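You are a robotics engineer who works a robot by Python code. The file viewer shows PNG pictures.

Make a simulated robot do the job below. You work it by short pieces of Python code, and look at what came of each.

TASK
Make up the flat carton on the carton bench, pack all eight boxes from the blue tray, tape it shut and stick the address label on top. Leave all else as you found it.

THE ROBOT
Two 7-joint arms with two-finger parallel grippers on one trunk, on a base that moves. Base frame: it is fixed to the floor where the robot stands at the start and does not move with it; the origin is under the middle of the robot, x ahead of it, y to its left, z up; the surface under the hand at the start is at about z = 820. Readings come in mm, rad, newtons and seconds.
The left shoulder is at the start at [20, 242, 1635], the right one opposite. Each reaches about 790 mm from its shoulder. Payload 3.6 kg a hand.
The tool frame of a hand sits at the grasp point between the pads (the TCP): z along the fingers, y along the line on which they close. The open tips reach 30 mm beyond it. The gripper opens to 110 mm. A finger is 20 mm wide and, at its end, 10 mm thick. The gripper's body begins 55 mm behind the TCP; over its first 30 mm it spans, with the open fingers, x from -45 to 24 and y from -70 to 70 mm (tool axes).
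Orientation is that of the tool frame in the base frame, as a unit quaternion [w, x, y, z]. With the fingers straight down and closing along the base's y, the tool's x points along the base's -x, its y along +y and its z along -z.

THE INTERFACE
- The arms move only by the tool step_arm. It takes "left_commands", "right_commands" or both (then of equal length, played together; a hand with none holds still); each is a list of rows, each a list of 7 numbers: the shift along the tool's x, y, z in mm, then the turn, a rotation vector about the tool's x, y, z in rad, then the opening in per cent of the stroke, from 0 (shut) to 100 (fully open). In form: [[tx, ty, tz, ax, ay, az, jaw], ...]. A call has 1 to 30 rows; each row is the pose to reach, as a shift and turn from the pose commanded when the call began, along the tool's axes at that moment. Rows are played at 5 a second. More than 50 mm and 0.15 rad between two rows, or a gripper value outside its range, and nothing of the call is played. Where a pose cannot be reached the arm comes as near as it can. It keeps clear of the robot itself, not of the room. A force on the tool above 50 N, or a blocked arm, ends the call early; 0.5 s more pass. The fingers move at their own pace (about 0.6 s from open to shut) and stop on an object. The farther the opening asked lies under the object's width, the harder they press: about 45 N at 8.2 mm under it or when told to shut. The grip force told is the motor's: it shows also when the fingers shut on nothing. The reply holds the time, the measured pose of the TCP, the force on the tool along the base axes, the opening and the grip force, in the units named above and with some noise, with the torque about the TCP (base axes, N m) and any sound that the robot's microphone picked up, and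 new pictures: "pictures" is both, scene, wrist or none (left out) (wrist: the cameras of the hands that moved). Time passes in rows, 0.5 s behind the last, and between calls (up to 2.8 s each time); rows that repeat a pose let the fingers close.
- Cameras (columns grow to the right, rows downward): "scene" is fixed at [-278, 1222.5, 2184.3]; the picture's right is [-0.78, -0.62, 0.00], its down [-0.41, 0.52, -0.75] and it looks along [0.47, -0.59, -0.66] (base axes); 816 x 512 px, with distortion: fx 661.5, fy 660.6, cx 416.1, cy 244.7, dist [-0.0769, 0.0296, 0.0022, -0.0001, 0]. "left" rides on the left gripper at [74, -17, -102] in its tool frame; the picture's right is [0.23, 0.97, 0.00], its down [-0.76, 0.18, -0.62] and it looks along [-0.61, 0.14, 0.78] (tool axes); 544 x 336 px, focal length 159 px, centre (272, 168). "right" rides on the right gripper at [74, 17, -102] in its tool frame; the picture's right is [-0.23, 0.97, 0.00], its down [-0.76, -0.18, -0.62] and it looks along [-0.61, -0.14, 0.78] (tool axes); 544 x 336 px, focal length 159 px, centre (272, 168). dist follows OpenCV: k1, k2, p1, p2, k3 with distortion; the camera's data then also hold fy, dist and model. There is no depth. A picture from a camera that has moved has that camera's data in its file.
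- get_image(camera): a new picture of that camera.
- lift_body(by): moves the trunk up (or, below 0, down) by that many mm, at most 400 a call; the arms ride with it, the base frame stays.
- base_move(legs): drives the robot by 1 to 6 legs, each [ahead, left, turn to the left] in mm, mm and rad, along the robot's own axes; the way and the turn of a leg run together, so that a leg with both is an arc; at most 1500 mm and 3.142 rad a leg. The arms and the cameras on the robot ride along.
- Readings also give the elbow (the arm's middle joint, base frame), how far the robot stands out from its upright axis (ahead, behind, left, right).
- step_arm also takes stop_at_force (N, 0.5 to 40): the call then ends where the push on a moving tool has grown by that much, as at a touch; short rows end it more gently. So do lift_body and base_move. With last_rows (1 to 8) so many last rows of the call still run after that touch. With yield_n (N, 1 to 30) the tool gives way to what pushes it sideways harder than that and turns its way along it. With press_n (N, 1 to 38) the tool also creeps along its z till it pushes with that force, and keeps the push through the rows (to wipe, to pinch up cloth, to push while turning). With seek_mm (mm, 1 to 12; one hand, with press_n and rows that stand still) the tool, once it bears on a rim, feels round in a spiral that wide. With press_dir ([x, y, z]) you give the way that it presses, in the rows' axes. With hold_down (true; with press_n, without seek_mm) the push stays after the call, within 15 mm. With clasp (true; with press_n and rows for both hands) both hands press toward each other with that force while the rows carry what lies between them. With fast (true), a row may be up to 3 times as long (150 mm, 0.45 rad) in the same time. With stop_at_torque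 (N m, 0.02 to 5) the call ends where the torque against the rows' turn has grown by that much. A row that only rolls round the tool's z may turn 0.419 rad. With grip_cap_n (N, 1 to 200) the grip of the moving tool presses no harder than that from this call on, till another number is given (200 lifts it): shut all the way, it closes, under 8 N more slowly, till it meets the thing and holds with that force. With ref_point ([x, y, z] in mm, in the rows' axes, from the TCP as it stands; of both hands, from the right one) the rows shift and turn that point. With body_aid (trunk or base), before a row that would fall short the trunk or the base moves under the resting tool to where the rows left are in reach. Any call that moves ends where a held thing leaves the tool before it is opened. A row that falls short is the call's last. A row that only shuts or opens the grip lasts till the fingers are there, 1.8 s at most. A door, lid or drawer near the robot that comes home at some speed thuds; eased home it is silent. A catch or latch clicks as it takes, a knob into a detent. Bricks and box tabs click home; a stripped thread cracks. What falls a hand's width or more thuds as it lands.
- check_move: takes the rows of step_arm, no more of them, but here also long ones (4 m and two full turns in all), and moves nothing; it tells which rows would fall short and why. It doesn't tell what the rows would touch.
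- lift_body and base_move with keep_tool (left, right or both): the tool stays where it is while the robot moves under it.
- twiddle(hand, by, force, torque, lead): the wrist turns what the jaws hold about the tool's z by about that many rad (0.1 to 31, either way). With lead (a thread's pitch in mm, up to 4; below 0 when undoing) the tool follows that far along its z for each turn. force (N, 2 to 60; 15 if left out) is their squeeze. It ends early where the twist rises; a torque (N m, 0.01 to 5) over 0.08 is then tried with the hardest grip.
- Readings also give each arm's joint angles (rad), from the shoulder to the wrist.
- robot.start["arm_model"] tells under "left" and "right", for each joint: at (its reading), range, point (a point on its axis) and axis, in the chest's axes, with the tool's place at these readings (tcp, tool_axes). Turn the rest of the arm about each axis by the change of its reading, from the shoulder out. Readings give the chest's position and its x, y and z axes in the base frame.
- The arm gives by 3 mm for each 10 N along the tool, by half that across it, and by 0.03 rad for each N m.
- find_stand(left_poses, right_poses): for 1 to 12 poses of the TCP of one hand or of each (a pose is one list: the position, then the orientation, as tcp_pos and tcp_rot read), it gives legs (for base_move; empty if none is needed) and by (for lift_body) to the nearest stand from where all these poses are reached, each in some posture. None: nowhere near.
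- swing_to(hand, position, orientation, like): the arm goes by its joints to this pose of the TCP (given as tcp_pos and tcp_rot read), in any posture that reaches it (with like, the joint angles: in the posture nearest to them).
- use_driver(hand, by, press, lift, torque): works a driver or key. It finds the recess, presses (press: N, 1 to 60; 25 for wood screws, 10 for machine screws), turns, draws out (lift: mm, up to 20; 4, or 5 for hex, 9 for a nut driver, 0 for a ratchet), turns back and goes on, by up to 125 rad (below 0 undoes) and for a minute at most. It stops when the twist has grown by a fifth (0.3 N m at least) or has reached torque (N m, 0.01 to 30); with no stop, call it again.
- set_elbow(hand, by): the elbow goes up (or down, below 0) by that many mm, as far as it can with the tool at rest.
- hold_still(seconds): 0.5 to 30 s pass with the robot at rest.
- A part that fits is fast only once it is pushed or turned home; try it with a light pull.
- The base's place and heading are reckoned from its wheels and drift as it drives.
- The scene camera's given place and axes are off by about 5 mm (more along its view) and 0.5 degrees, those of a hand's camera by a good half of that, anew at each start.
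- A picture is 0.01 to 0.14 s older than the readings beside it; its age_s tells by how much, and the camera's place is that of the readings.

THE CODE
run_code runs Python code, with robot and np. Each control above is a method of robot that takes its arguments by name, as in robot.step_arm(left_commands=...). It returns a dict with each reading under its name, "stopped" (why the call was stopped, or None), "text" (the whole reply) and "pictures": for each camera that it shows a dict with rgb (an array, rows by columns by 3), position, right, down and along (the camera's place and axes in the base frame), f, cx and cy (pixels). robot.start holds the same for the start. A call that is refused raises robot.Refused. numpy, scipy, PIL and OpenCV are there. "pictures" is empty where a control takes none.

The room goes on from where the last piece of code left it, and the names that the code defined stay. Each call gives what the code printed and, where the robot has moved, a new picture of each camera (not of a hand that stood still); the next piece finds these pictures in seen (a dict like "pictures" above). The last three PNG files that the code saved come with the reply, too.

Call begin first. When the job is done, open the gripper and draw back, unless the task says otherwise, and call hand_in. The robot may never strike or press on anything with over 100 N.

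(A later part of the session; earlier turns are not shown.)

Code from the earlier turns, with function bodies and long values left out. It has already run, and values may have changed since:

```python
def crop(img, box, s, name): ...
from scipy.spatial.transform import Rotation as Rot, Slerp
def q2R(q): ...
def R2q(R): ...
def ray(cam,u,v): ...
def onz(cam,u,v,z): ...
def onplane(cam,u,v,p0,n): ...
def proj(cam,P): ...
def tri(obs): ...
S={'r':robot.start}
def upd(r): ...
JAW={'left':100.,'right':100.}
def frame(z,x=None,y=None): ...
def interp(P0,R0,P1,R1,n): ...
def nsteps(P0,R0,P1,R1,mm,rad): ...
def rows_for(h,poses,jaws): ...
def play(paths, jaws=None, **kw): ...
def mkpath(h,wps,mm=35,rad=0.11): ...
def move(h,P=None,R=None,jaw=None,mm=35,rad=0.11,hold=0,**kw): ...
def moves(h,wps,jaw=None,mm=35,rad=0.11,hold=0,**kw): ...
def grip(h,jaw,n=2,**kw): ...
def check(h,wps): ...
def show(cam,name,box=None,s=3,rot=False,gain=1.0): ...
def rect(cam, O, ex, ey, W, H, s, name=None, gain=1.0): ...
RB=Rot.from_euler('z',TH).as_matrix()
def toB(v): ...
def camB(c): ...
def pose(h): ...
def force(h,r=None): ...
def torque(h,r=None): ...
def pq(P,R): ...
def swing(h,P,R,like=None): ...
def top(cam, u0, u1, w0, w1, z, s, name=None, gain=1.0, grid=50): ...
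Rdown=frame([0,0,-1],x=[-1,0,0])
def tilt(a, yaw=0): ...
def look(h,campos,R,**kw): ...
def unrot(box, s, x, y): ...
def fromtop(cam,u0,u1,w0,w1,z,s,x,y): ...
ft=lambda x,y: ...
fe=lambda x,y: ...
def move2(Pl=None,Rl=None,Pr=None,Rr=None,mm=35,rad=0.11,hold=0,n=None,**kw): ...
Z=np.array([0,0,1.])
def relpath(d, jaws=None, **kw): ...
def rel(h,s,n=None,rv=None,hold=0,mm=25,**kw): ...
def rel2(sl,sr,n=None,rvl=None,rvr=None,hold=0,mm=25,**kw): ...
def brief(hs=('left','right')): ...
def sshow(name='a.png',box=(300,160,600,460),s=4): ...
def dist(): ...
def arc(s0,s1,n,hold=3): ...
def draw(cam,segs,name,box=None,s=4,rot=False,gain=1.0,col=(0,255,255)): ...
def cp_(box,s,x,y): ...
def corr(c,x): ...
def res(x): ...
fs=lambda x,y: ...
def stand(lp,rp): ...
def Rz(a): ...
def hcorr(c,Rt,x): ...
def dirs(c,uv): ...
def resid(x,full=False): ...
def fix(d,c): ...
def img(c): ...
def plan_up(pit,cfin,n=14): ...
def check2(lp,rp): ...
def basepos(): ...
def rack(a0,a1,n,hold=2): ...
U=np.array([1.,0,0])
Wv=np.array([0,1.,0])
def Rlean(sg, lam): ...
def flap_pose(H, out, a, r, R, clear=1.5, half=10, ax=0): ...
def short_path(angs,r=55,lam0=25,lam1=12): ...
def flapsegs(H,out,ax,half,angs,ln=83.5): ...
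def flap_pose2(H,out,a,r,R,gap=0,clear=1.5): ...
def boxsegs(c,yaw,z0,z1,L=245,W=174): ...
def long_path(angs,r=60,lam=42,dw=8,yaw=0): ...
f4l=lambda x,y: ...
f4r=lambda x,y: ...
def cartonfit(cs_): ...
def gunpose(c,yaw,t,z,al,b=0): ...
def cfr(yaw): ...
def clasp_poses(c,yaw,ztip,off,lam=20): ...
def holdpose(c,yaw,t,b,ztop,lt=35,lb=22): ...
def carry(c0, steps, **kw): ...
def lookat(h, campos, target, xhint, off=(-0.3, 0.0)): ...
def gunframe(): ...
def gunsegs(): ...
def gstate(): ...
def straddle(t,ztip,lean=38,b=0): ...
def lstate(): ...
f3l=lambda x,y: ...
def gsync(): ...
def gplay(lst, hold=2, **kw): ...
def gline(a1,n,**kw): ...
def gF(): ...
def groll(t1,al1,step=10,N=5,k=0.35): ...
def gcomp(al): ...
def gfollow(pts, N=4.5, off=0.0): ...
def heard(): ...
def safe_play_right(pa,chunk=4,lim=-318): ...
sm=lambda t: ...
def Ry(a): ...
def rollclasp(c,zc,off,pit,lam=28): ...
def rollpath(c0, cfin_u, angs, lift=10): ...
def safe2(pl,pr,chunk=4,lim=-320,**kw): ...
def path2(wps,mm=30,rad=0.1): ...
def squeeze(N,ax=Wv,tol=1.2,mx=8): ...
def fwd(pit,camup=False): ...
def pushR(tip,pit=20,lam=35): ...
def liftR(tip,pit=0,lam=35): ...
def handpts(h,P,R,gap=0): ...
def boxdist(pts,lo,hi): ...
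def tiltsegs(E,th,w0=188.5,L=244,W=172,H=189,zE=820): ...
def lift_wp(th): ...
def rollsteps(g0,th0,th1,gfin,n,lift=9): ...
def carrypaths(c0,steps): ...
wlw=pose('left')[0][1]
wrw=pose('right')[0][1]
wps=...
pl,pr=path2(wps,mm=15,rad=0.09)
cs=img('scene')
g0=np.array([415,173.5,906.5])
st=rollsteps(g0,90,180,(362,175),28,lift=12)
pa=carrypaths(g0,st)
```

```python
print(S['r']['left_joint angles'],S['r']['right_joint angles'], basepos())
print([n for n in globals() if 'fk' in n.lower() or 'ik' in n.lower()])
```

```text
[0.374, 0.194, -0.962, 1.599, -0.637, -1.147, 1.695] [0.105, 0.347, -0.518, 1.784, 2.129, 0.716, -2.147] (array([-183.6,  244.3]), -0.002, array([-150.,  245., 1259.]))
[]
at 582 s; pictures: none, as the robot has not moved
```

```python
AM=robot.start['arm_model']
def fk(h,q,full=False):
    m=AM[h]; Rr=np.eye(3); t=np.zeros(3); pts=[]
    for i in range(7):
        p=np.array(m['point'][i]); a=np.array(m['axis'][i]); a=a/np.linalg.norm(a)
        pts.append(Rr@p+t)
        Ri=Rot.from_rotvec(a*(q[i]-m['at'][i])).as_matrix()
        t=Rr@(p-Ri@p)+t; Rr=Rr@Ri
    C=np.array(S['r']['chest axes']).T; c=np.array(S['r']['chest position'])
    P=toB(C@(Rr@np.array(m['tcp'])+t)+c); R=RB.T@C@Rr@np.array(m['tool_axes']).T
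    return (P,R,[toB(C@p+c) for p in pts]) if full else (P,R)
from scipy.optimize import least_squares
def ik(h,P,R,q0,wq=2.0):
    rg=np.array(AM[h]['range']); q0=np.array(q0,float)
    def f(q):
        p,r=fk(h,q); return np.r_[p-P,300*Rot.from_matrix(r.T@R).as_rotvec(),wq*(q-q0)]
    s=least_squares(f,np.clip(q0,rg[:,0]+.02,rg[:,1]-.02),bounds=(rg[:,0]+.01,rg[:,1]-.01)); return s.x,np.linalg.norm(s.fun[:6])
def jq(h): return np.array(S['r'][h+'_joint angles'])
for h in ('left','right'): print(fk(h,jq(h))[0].round(1),pose(h)[0].round(1),np.abs(fk(h,jq(h))[1]-pose(h)[1]).max().round(3))
grip('right',25,n=3)
moves('right',[((265,52.5,915),fwd(12)),((205,0,905),fwd(12))],mm=20,hold=1); brief('right'); print(jq('right'))
P,R=pose('right')
q,e=ik('right',P,R,[0.2,0.35,-0.7,1.75,-0.7,-0.9,1.6]); print(q.round(2),e)
qs=[jq('right')+(q-jq('right'))*t for t in np.linspace(0,1,12)]
print([handpts('right',*fk('right',x),27)[:,0].max().round() for x in qs],[fk('right',x,True)[2][3][1].round() for x in qs])
```

```text
[335.6 296.2 907.1] [338.  293.3 906.8] 0.003
[335.6  53.4 906.7] [336.2  53.1 905.5] 0.001
right [205.2  -1.  905.8] z [ 0.98 -0.   -0.21] x [-0.21 -0.   -0.98] F [ 0.3  0.3 -0.6] T [-0.01  0.01  0.  ] gap 27.5 gf 0.0 elb [-227. -141.  996.]
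    ['stops so far: 2']
[-0.374  0.51  -0.354  2.117  1.93   0.634 -1.922]
[-0.25  0.71 -0.57  2.11 -0.84 -0.89  1.8 ] 0.017911870583577374
[np.float64(235.0), np.float64(240.0), np.float64(237.0), np.float64(228.0), np.float64(217.0), np.float64(207.0), np.float64(201.0), np.float64(202.0), np.float64(208.0), np.float64(218.0), np.float64(229.0), np.float64(237.0)] [np.float64(-141.0), np.float64(-145.0), np.float64(-150.0), np.float64(-154.0), np.float64(-159.0), np.float64(-163.0), np.float64(-167.0), np.float64(-172.0), np.float64(-176.0), np.float64(-180.0), np.float64(-185.0), np.float64(-189.0)]
at 585 s; pictures: scene, right
```

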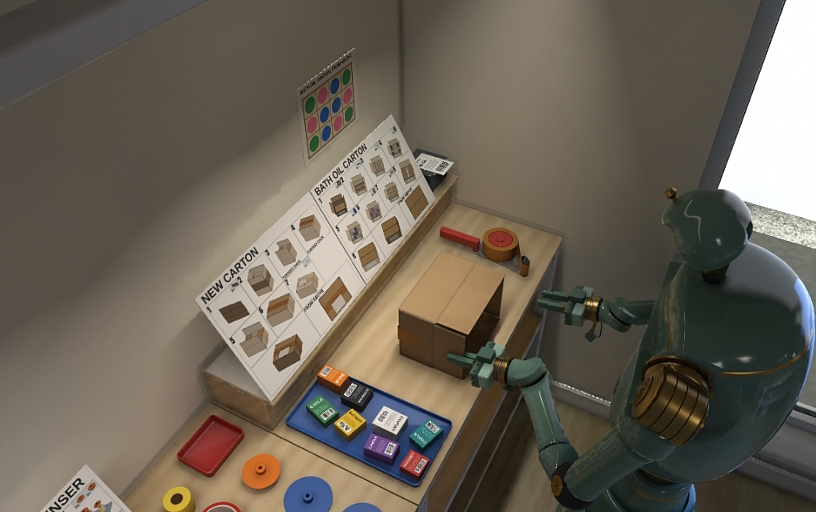

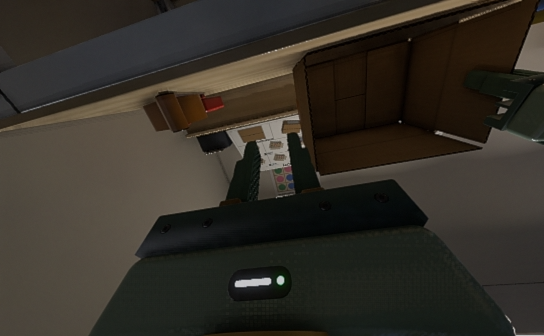

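```python
r=swing('right',P,R,like=q); brief('right'); print(jq('right'))
moves('right',[((265,52.5,910),fwd(12))],mm=20,rad=0.08)
moves('right',[((336,52.5,906.5),fwd(12))],mm=12,hold=2); brief('right'); print(jq('right'))
grip('right',10,n=2); grip('right',0,n=4,grip_cap_n=35); brief()
pa=carrypaths(g0,st); print(check2(pa['left'],pa['right']))
```

```text
right [204.9  -1.4 906.2] z [ 0.98 -0.   -0.21] x [-0.21 -0.01 -0.98] F [-0.1 -0.4 -0.4] T [0.04 0.02 0.  ] gap 27.5 gf 0.0 elb [-201. -178. 1013.]
    ['stops so far: 2']
[-0.29   0.663 -0.511  2.117 -0.867 -0.824  1.747]
right [335.4  51.4 909. ] z [ 0.98  0.01 -0.21] x [-0.21  0.   -0.98] F [1.  1.  0.1] T [ 0.02  0.03 -0.03] gap 27.5 gf 0.1 elb [ -82. -120.  973.]
    ['stops so far: 2']
[ 0.169  0.457 -0.639  1.801 -0.604 -0.808  1.508]
left [337.5 295.4 906.8] z [ 0.98  0.01 -0.21] x [-0.21 -0.   -0.98] F [-0.2  2.8  0.7] T [-0.04 -0.01  0.17] gap 2.4 gf 45.0 elb [-28. 523. 963.]
right [335.2  51.4 908.5] z [ 0.98 -0.01 -0.21] x [-0.21 -0.   -0.98] F [ 0.4 -2.2 -0.1] T [-0.    0.05 -0.14] gap 2.6 gf 44.8 elb [ -85. -118.  972.]
    ['stops so far: 2']
every row is in reach
at 595 s; pictures: scene, right
```

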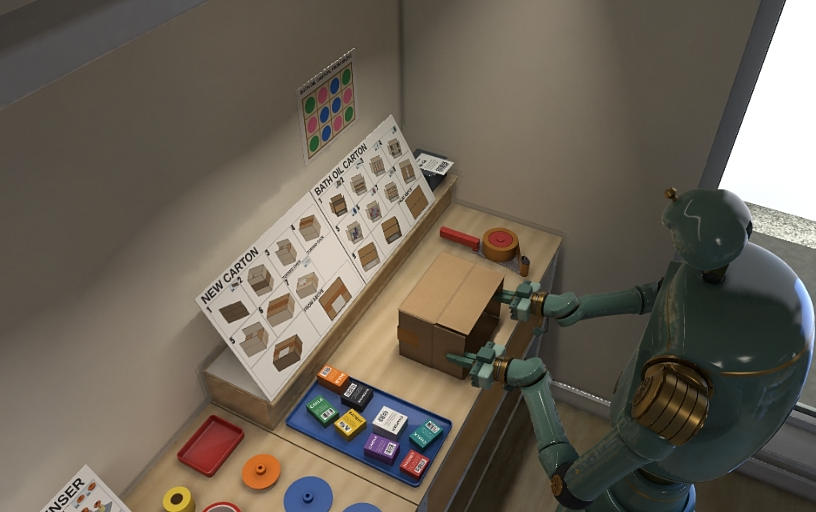

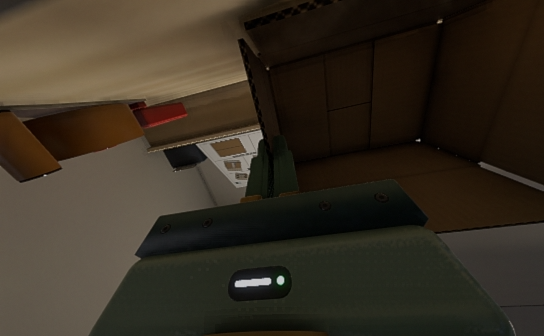

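```python
rel2(Wv*0.7,-Wv*0.7,n=1)
pa=carrypaths(g0,st)
r=play({h:pa[h][:15] for h in pa}); brief()
r=play({h:pa[h][15:]+[pa[h][-1]]*2 for h in pa}); brief()
cs=img('scene'); draw(cs,boxsegs((362,175),0,832,1021,L=244,W=172),'s2.png',box=(360,210,570,430),s=5,gain=1.3)
```

```text
left [ 333.7  293.9 1012.8] z [ 0.6   0.01 -0.8 ] x [-0.8  0.  -0.6] F [-0.2  1.7 -1. ] T [ 0.16  0.01 -0.02] gap 2.4 gf 44.9 elb [ 24. 422. 992.]
right [ 332.6   50.4 1011.7] z [ 0.6   0.01 -0.8 ] x [-0.8  0.  -0.6] F [ 0.5 -1.7  0. ] T [-0.05  0.13 -0.12] gap 2.6 gf 45.4 elb [ 22. -83. 997.]
    ['stops so far: 2']
left [ 360.9  299.  1006.8] z [-0.21 -0.   -0.98] x [-0.98  0.    0.21] F [-1.3  0.7 -0.9] T [ 0.06  0.01 -0.12] gap 2.4 gf 45.4 elb [ 172.  473. 1173.]
right [ 362.3   55.5 1007.7] z [-0.2  -0.   -0.98] x [-0.98 -0.    0.2 ] F [ 1.4 -0.6 -0.9] T [-0.1  -0.01 -0.19] gap 2.6 gf 44.7 elb [ 147.  -83. 1141.]
    ['stops so far: 2']
at 604 s; pictures: scene, right, left, s2.png
```

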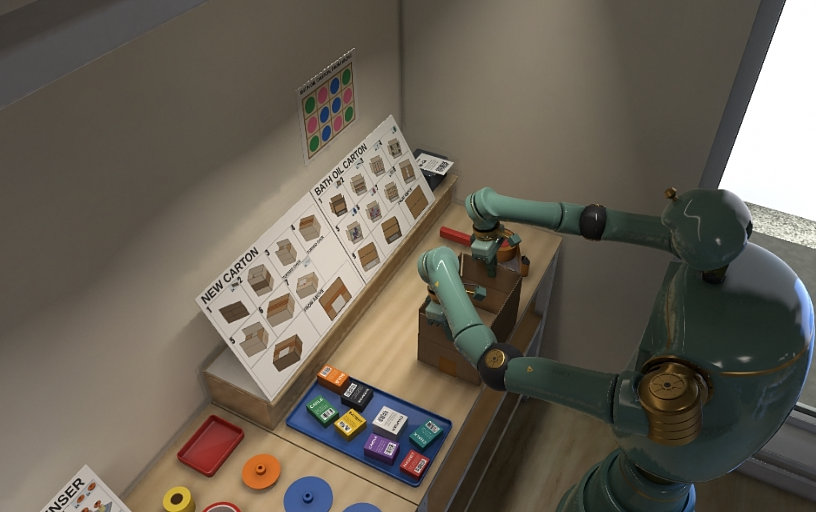

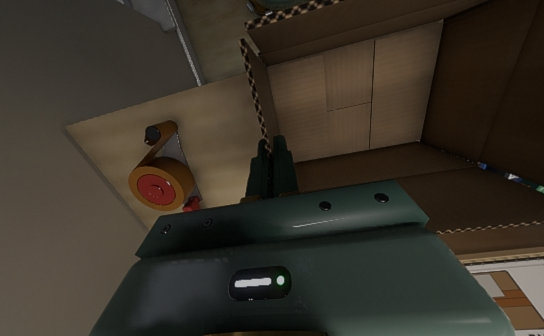

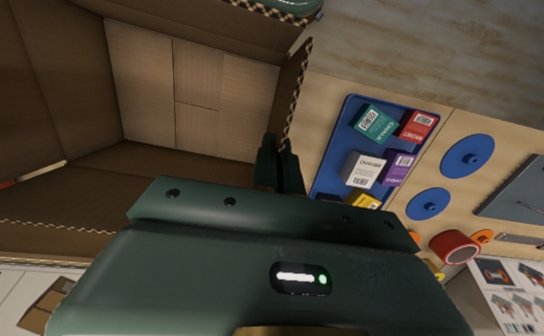

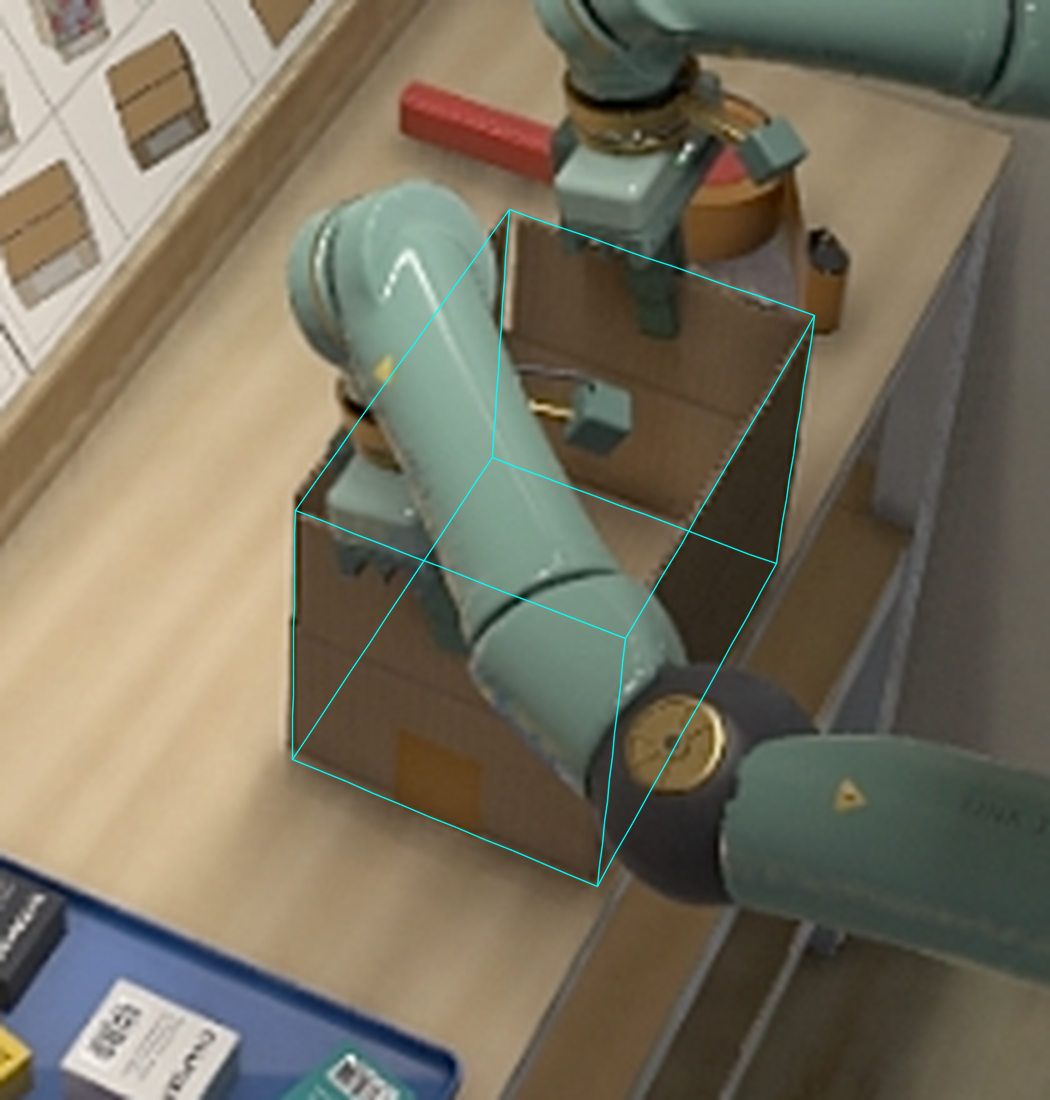

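```python
r=upd(robot.base_move(legs=[[58,0,0]])); print(basepos()); brief()
for k in range(12):
    rel2(-Z*(3 if k<2 else 1.5),-Z*(3 if k<2 else 1.5),n=1,hold=2)
    f=force('left')[2]+force('right')[2]; print(k,pose('left')[0].round(1),pose('right')[0].round(1),force('left').round(1),force('right').round(1))
    if f>1.5: break
JAW['left']=JAW['right']=25
rel2(Z*0,Z*0,n=1,hold=3)
rel2(Z*90,Z*90,hold=1); brief()
cs=img('scene'); draw(cs,boxsegs((420,175),0,820,1009,L=244,W=172),'s2.png',box=(360,210,570,430),s=5,gain=1.3)
cl=img('left'); draw(cl,boxsegs((420,175),0,820,1009,L=244,W=172),'l.png',s=2.5,gain=1.3)
```

```text
(array([-120.1,  248.9]), -0.003, array([ -90.,  243., 1259.]))
left [ 421.8  298.7 1005.9] z [-0.21  0.   -0.98] x [-0.98  0.    0.21] F [-1.5  0.9 -0.1] T [ 0.09 -0.03 -0.15] gap 2.4 gf 45.3 elb [ 229.  475. 1176.]
right [ 421.7   54.2 1006.9] z [-0.2  -0.   -0.98] x [-0.98 -0.    0.2 ] F [ 2.  -1.  -0.3] T [-0.09  0.07 -0.18] gap 2.6 gf 44.6 elb [ 207.  -82. 1140.]
    ['stops so far: 2']
0 [ 421.1  299.  1003.5] [ 421.5   54.7 1004.2] [-0.8 -0.8 -0.4] [ 0.7 -0.3 -0.3]
1 [420.4 299.4 999.8] [ 421.5   55.  1001.6] [-0.5  0.2 -0.1] [ 0.7  0.1 -0.6]
2 [420.6 298.1 997.8] [ 421.6   54.7 1000.7] [-0.7  1.1 -1.1] [ 0.1 -1.8 -0.9]
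3 [419.9 297.9 996.9] [420.5  55.4 999.7] [-0.1  1.1 -1.3] [ 0.5 -1.9 -0.2]
4 [418.6 299.3 996.1] [419.8  55.  996.8] [-0.2  2.5 -0.8] [-0.8 -2.3 -0.5]
5 [420.1 299.8 995.4] [420.1  55.5 996.5] [ 0.1  2.3 -0.2] [ 0.8 -2.7  1.7]
6 [419.5 298.2 993. ] [419.9  55.3 996.5] [-1.1  1.9  1.6] [ 0.9 -1.9  3.6]
left [ 420.4  298.  1082.5] z [-0.21 -0.   -0.98] x [-0.98 -0.    0.21] F [ 0.3 -0.5  0.6] T [ 0.    0.02 -0.01] gap 27.4 gf 0.0 elb [ 242.  480. 1224.]
right [ 418.8   56.6 1083.3] z [-0.2  -0.   -0.98] x [-0.98 -0.    0.2 ] F [0.5 1.2 0.5] T [0.02 0.03 0.  ] gap 27.5 gf 0.0 elb [ 221. -104. 1218.]
    ['stops so far: 2']
at 613 s; pictures: scene, right, left, s2.png, l.png
```

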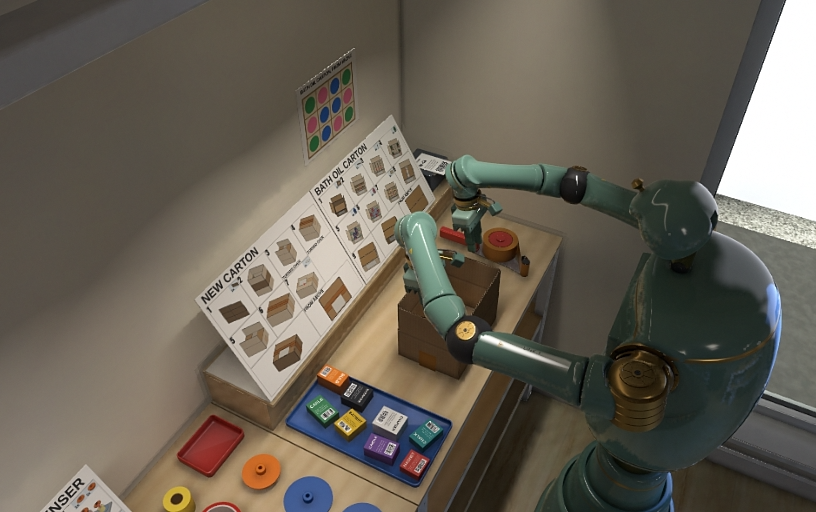

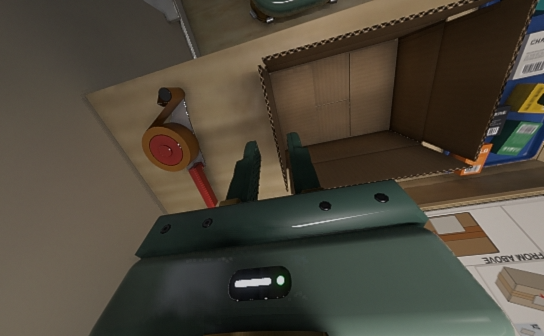

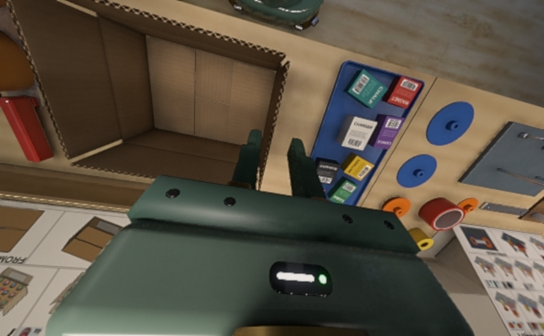

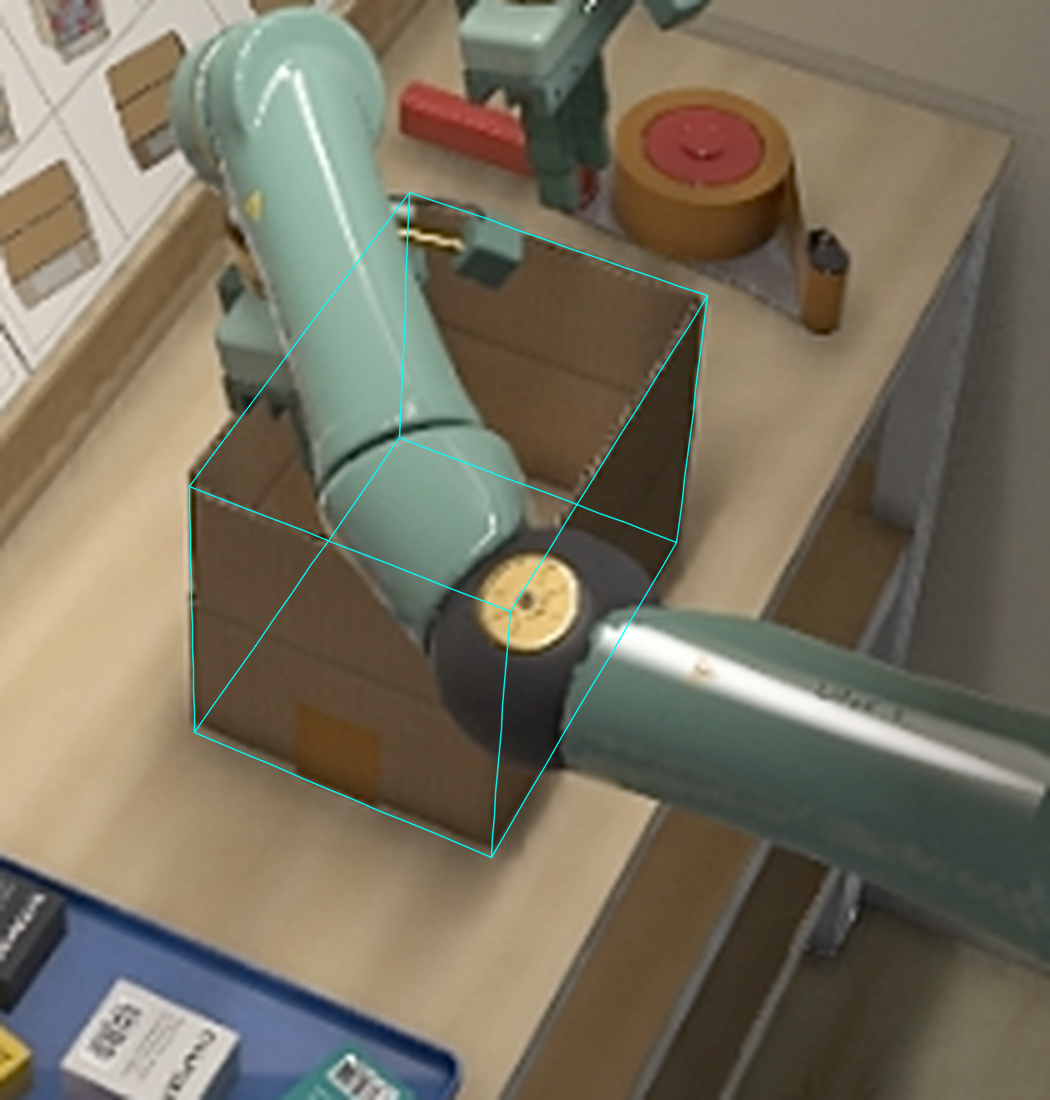

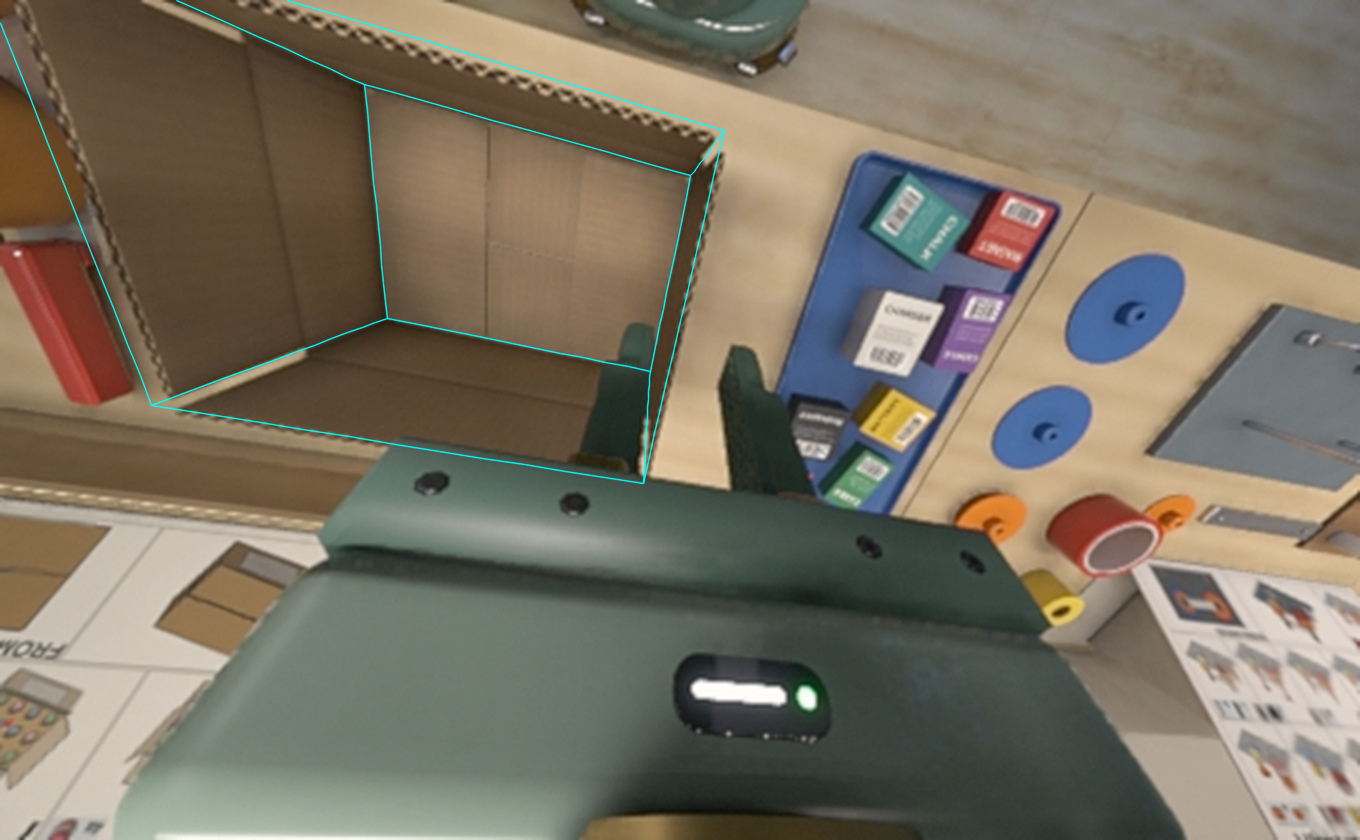

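```python
CC=np.array([421,176,0.]); YAW=0.
JAW['left']=100; JAW['right']=25
move2((400,330,1110),Rdown,(370,30,1130),Rdown)
r=upd(robot.base_move(legs=[[95,40,0]])); print(basepos()); brief()
move2((400,520,1100),Rdown,(380,30,1130),Rdown)
VW=[]
for cp_pos in [(290,510,1045),(385,510,1045),(475,495,1045)]:
    look('left',cp_pos,Rdown); VW.append(img('left'))
brief()
for i,c in enumerate(VW): show(c,f'v{i}.png',(130,0,430,200),4)
```

```text
(array([-30. , 286.5]), -0.002, array([   2.,  283., 1259.]))
left [ 493.3  368.  1110.3] z [ 0. -0. -1.] x [-1.  0. -0.] F [ 0.2 -0.4  0.3] T [ 0.01 -0.    0.  ] gap 110.0 gf 0.0 elb [ 326.  593. 1223.]
right [ 463.8   65.9 1129.9] z [-0. -0. -1.] x [-1.  0.  0.] F [-0.   0.4  1. ] T [ 0.06 -0.   -0.01] gap 27.5 gf 0.1 elb [ 277. -140. 1235.]
    ['stops so far: 2']
left [549.3 511.4 944.5] z [-0.  0. -1.] x [-1. -0.  0.] F [-0.1 -0.1  0.9] T [ 0.04 -0.01  0.  ] gap 110.0 gf 0.0 elb [ 286.  632. 1129.]
right [ 379.5   29.6 1129.9] z [-0. -0. -1.] x [-1.  0.  0.] F [1.1 0.8 0.6] T [0.   0.   0.03] gap 27.5 gf 0.1 elb [ 222. -203. 1243.]
    ['stops so far: 2']
at 623 s; pictures: scene, right, left, v0.png, v1.png, v2.png
```

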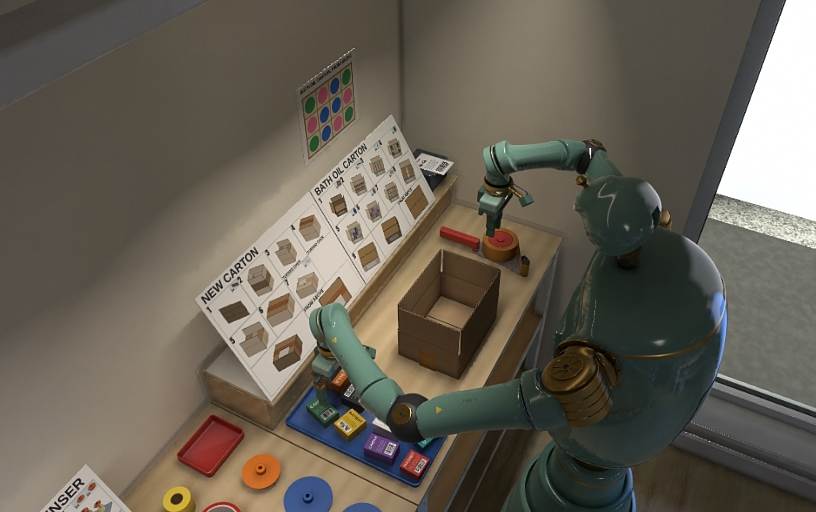

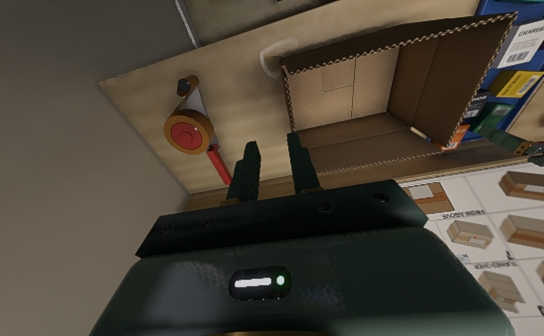

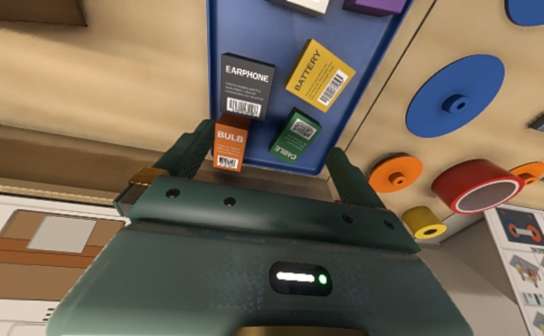

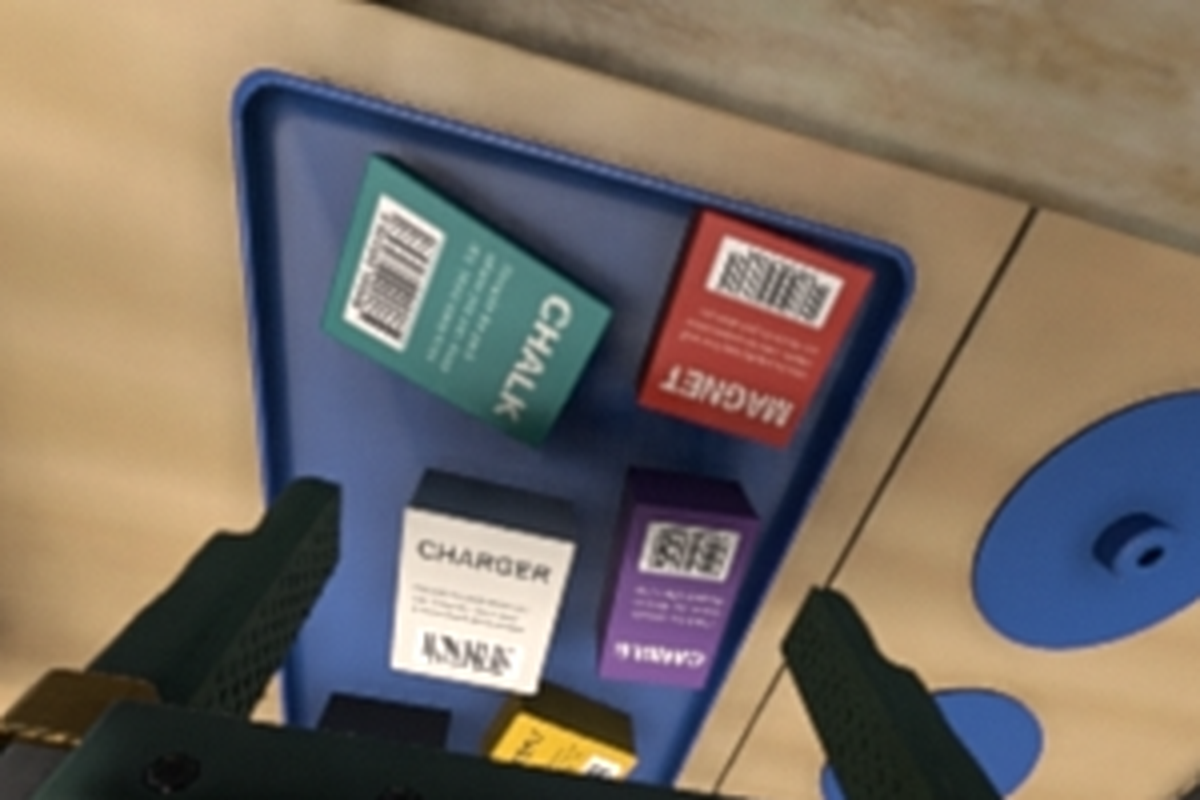

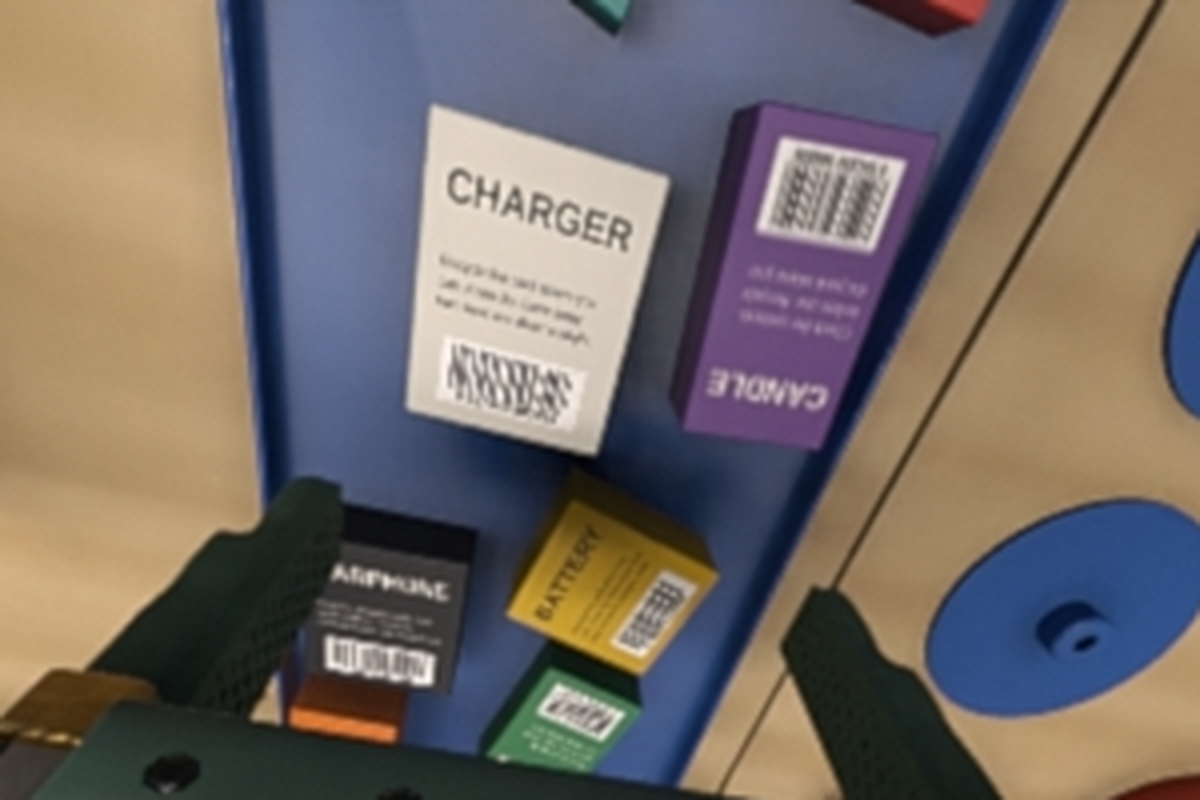

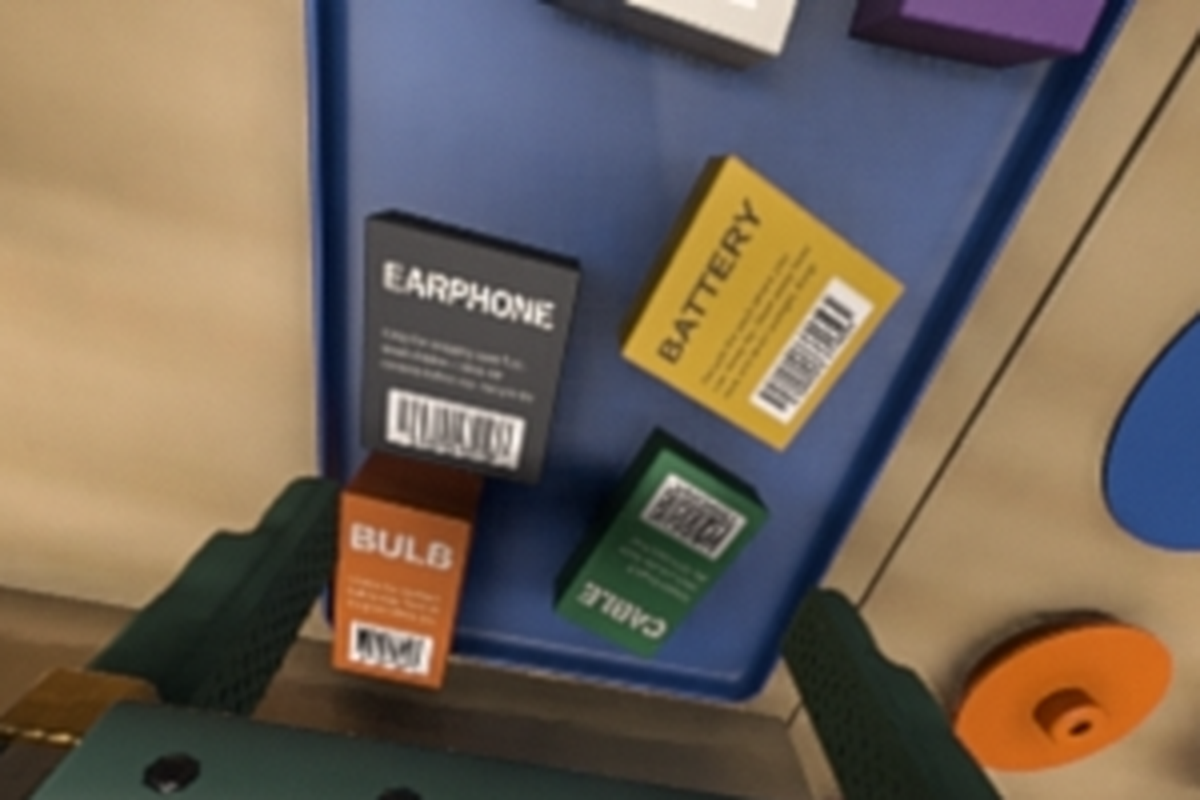

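```python
for cp_pos in [(430,470,1030),(200,510,1030)]:
    look('left',cp_pos,Rdown); VW.append(img('left'))
move('left',(300,520,1030),Rdown); brief('left')
BX=(130,0,430,200)
for i in (3,4): show(VW[i],f'v{i}.png',BX,4)
cs=img('scene'); show(cs,'s.png',(280,355,460,490),7)
```

```text
left [ 298.7  521.2 1030.9] z [ 0.  0. -1.] x [-1. -0. -0.] F [-0.2 -0.4 -1.1] T [ 0.03  0.03 -0.02] gap 110.0 gf 0.0 elb [ 184.  783. 1172.]
    ['stops so far: 2']
at 627 s; pictures: scene, left, v3.png, v4.png, s.png
```

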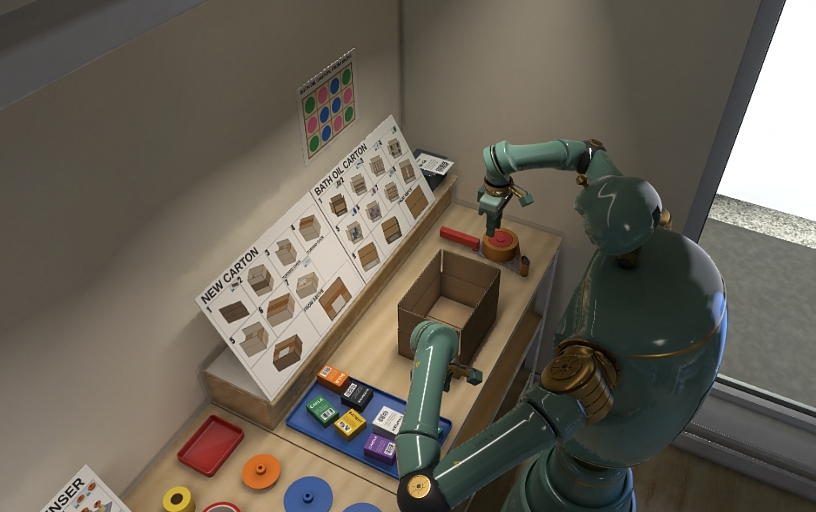

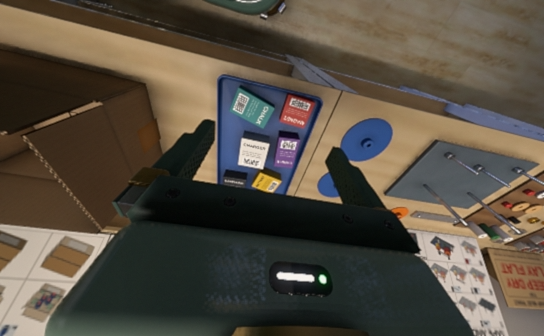

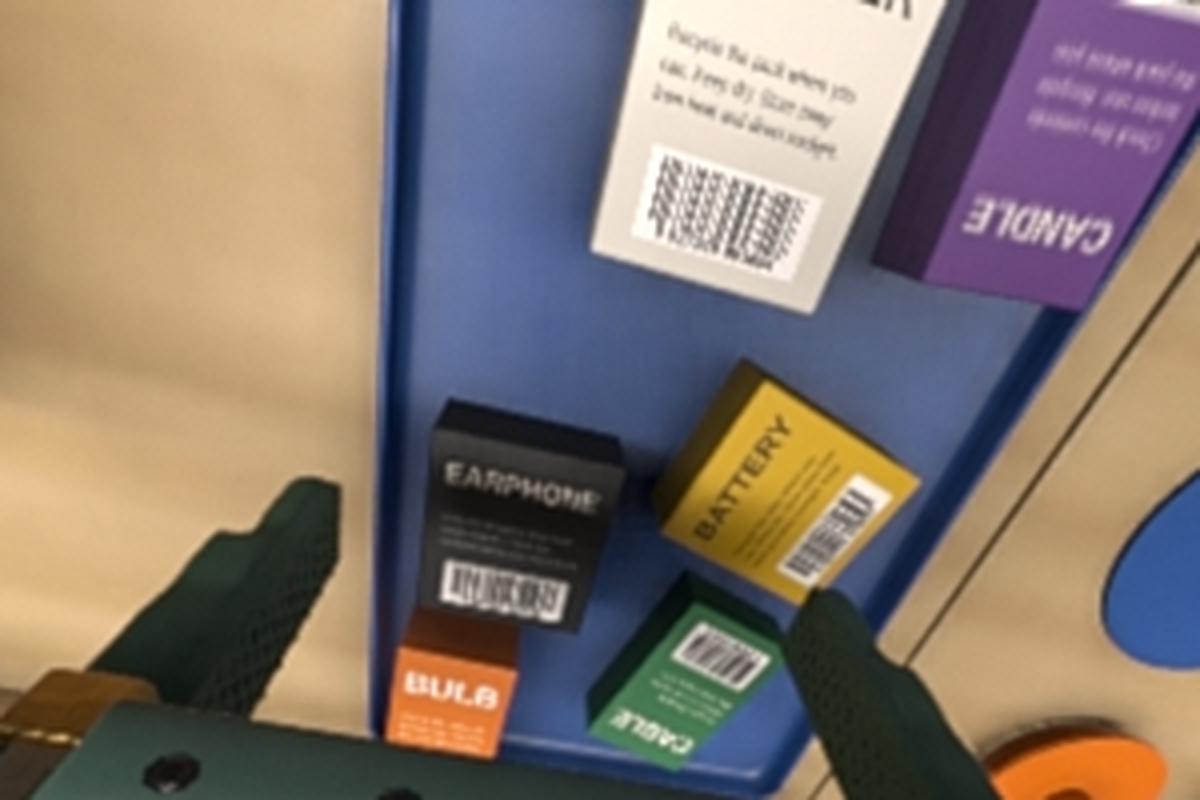

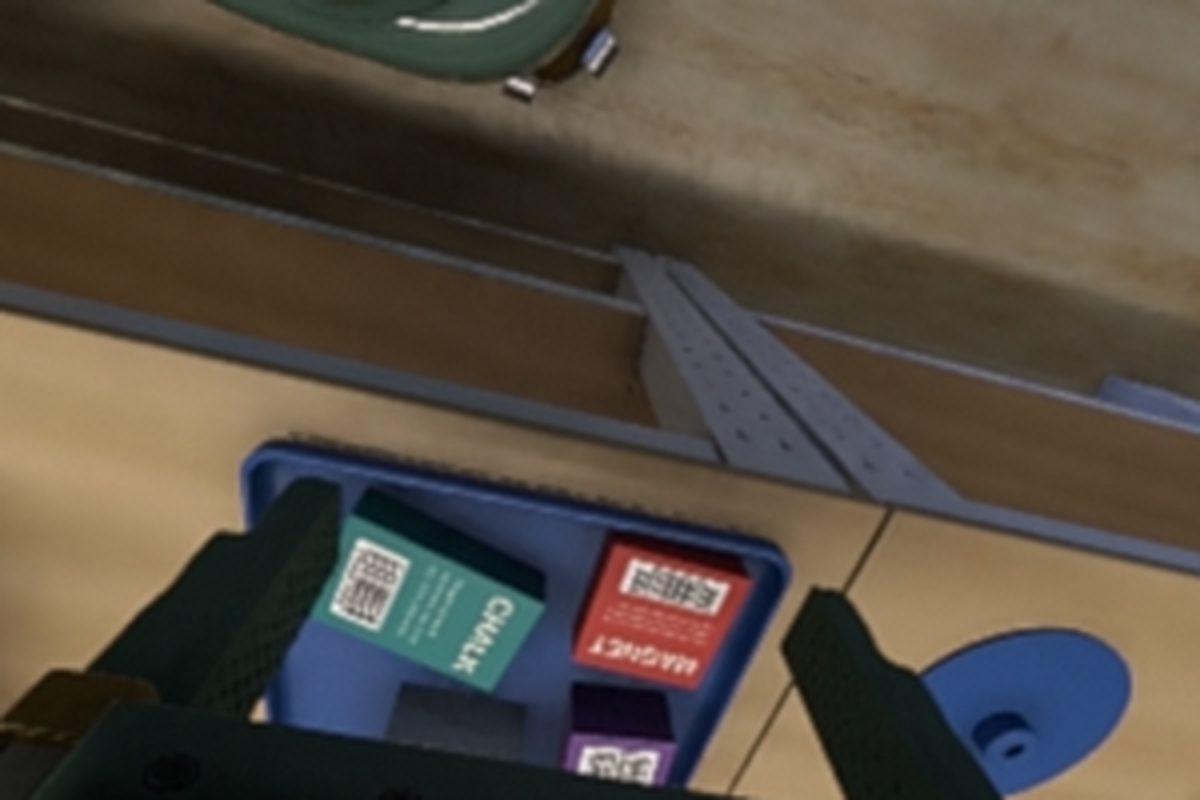

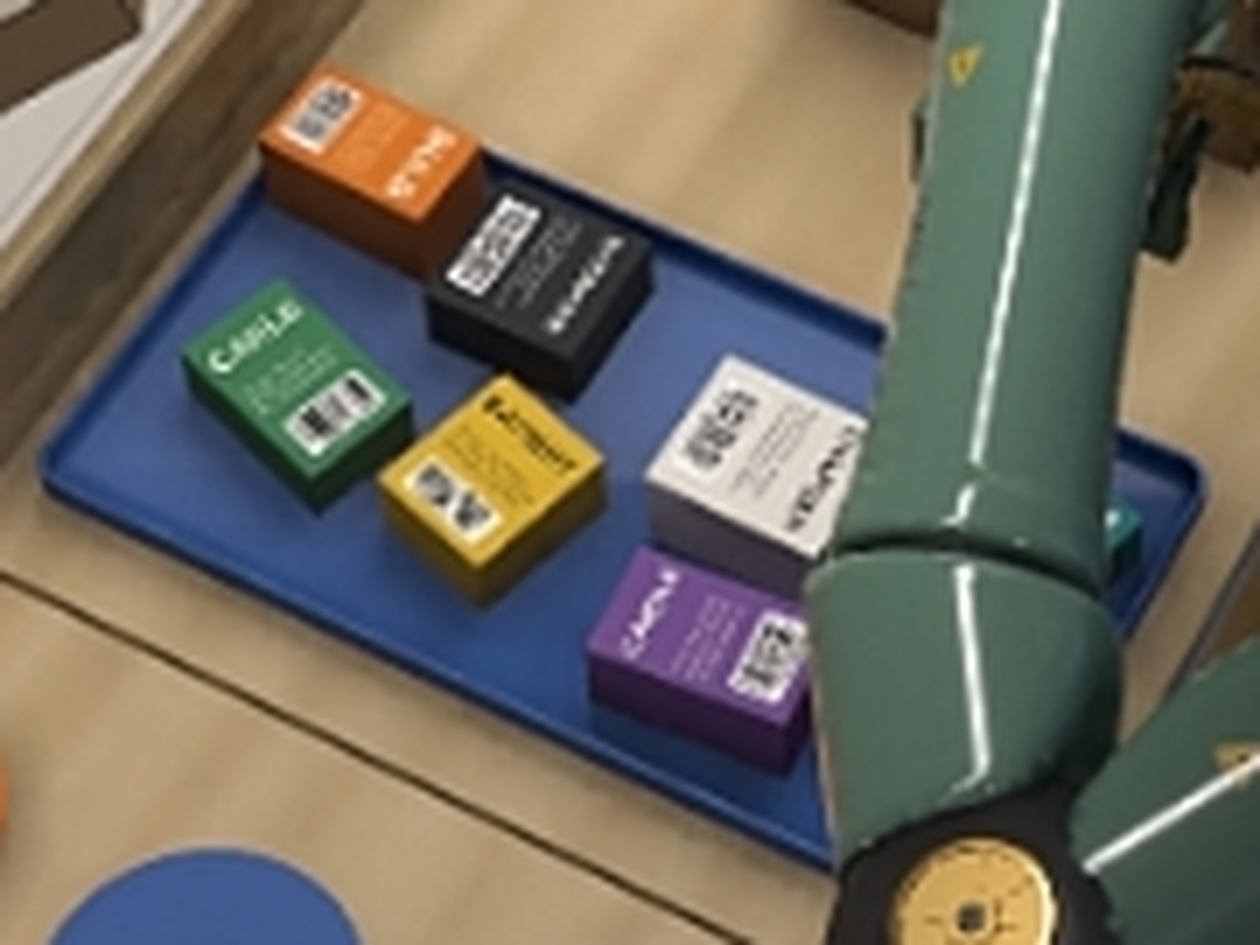

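```python
BS=(280,355,460,490); CS0=cs
OBS={
'teal':{'t':{0:[(373,153),(613,310),(540,446),(322,328)],4:[(351,513),(545,605),(491,693),(311,615)]},'b':{4:[(367,487),(544,572)]}},
'red':{'t':{0:[(703,208),(876,272),(785,448),(639,402)],4:[(613,543),(753,579),(696,689),(573,661)],1:[(978,22)]},'b':{4:[(608,531),(741,560)],1:[(935,37)]}},
'white':{'t':{1:[(432,104),(671,177),(596,456),(406,409)],0:[(407,505),(577,542),(537,694),(390,666)],3:[(589,250),(812,314)],2:[(780,55)],'s':[(729,353),(644,474)]},'b':{0:[(428,468),(573,503)],4:[(402,682),(528,704)],2:[(748,68)]}},
'purple':{'t':{1:[(764,101),(941,135),(820,451),(684,430)],0:[(636,503),(760,518),(703,690),(600,678)],3:[(923,284),(1083,311)],2:[(1083,55)],4:[(568,733),(675,741)],'s':[(644,546),(586,648)]},'b':{0:[(630,467),(740,480)],3:[(873,262)],2:[(1005,67),(850,37)],4:[(573,682),(667,692)],'s':[(784,775),(590,695)]}},
'yellow':{'t':{2:[(733,155),(905,288),(782,451),(621,354)],1:[(578,502),(718,575),(641,675),(507,612)],3:[(768,374),(921,482),(661,534)],'s':[(502,372),(607,457),(480,561),(377,476)]},'b':{1:[(574,468),(706,537)],3:[(745,358),(652,497)],'s':[(483,609)]}},
'black':{'t':{2:[(366,217),(580,269),(538,484),(360,450)],3:[(433,427),(625,469),(577,633)],1:[(470,566),(451,696)],'s':[(653,240),(567,357),(425,292),(508,178)]},'b':{1:[(479,529)],3:[(450,398),(621,439)],0:[(332,695),(452,711)],'s':[(571,402)]}},
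'green':{'t':{2:[(667,447),(770,509),(650,657),(555,605)],3:[(693,603),(679,772),(588,732)],1:[(552,667),(642,709)],'s':[(281,277),(411,400),(313,481),(180,352)]},'b':{2:[(657,428),(755,488)],3:[(686,569),(588,694)],'s':[(318,518)]}},
'orange':{'t':{2:[(342,489),(473,519),(441,688),(333,668)],3:[(401,645),(517,668)],1:[(290,709),(400,726)],'s':[(327,64),(482,140),(415,222),(259,142)]},'b':{2:[(372,450),(484,477)],3:[(417,607)]}}}
def bcorners(p,z):
    c=np.array([p[0],p[1],z]); a=Rz(p[2])@U*p[3]/2; b=Rz(p[2])@Wv*p[4]/2
    return np.array([c+a+b,c+a-b,c-a-b,c-a+b])
def bsegs(p,z0=None):
    z0=p[6] if z0 is None else z0
    T=bcorners(p,p[5]);B=bcorners(p,z0)
    return [(T[i],T[(i+1)%4]) for i in range(4)]+[(B[i],B[(i+1)%4]) for i in range(4)]+[(T[i],B[i]) for i in range(4)]
def campx(k,x,y): return (CS0,cp_(BS,7,x,y)) if k=='s' else (VW[k],cp_(BX,4,x,y))
BOX={}
for nm,o in OBS.items():
    k0=next(iter(o['t'])); P=np.array([onz(campx(k0,*q)[0],*campx(k0,*q)[1],858) for q in o['t'][k0]])
    e1=(P[1]-P[0]+P[2]-P[3])/2; e2=(P[3]-P[0]+P[2]-P[1])/2
    if np.linalg.norm(e1)<np.linalg.norm(e2): e1,e2=e2,e1
    p0=[*P.mean(0)[:2],np.arctan2(e1[1],e1[0]),np.linalg.norm(e1),np.linalg.norm(e2),858,824]
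    def res(p):
        out=[]
        for kind,z in (('t',p[5]),('b',p[6])):
            C=bcorners(p,z)
            for k,l in o[kind].items():
                for q in l:
                    cam,px=campx(k,*q); d=proj(cam,C)-np.array(px); out+=list(d[np.argmin(np.linalg.norm(d,axis=1))]*(0.3 if k=='s' else 1))
        return np.array(out)
    s=least_squares(res,p0,loss='soft_l1'); p=s.x; p[2]=(p[2]+np.pi/2)%np.pi-np.pi/2; BOX[nm]=p
    print('%-7s c (%.1f,%.1f) yaw %.1f  L %.1f W %.1f top %.1f bot %.1f H %.1f rms %.2f'%(nm,p[0],p[1],np.degrees(p[2]),p[3],p[4],p[5],p[6],p[5]-p[6],np.sqrt(np.mean(s.fun**2))))
allb=sum([bsegs(p) for p in BOX.values()],[])
for i in (0,2): draw(VW[i],allb,f'v{i}.png',box=BX,s=4)
print(sum(p[3]*p[4] for p in BOX.values()))
```

```text
teal    c (326.7,488.4) yaw 74.2  L 68.3 W 43.4 top 847.8 bot 826.3 H 21.5 rms 0.66
red     c (314.7,567.9) yaw 87.1  L 49.6 W 50.1 top 845.0 bot 827.0 H 18.0 rms 0.92
white   c (415.0,505.6) yaw -0.3  L 66.1 W 55.4 top 856.5 bot 824.5 H 32.0 rms 0.55
purple  c (398.5,572.9) yaw 5.5  L 71.9 W 41.5 top 855.1 bot 824.1 H 31.0 rms 0.55
yellow  c (497.3,551.3) yaw 74.6  L 57.2 W 49.9 top 851.3 bot 823.5 H 27.8 rms 0.58
black   c (527.8,473.7) yaw 1.0  L 59.9 W 55.3 top 850.5 bot 823.2 H 27.2 rms 0.45
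green   c (576.8,548.5) yaw -17.0  L 69.9 W 43.7 top 847.5 bot 825.9 H 21.7 rms 0.51
orange  c (602.7,462.9) yaw -1.4  L 71.6 W 39.8 top 862.9 bot 832.0 H 30.9 rms 0.75
24153.811077654136
at 627 s; pictures: v0.png, v2.png
```

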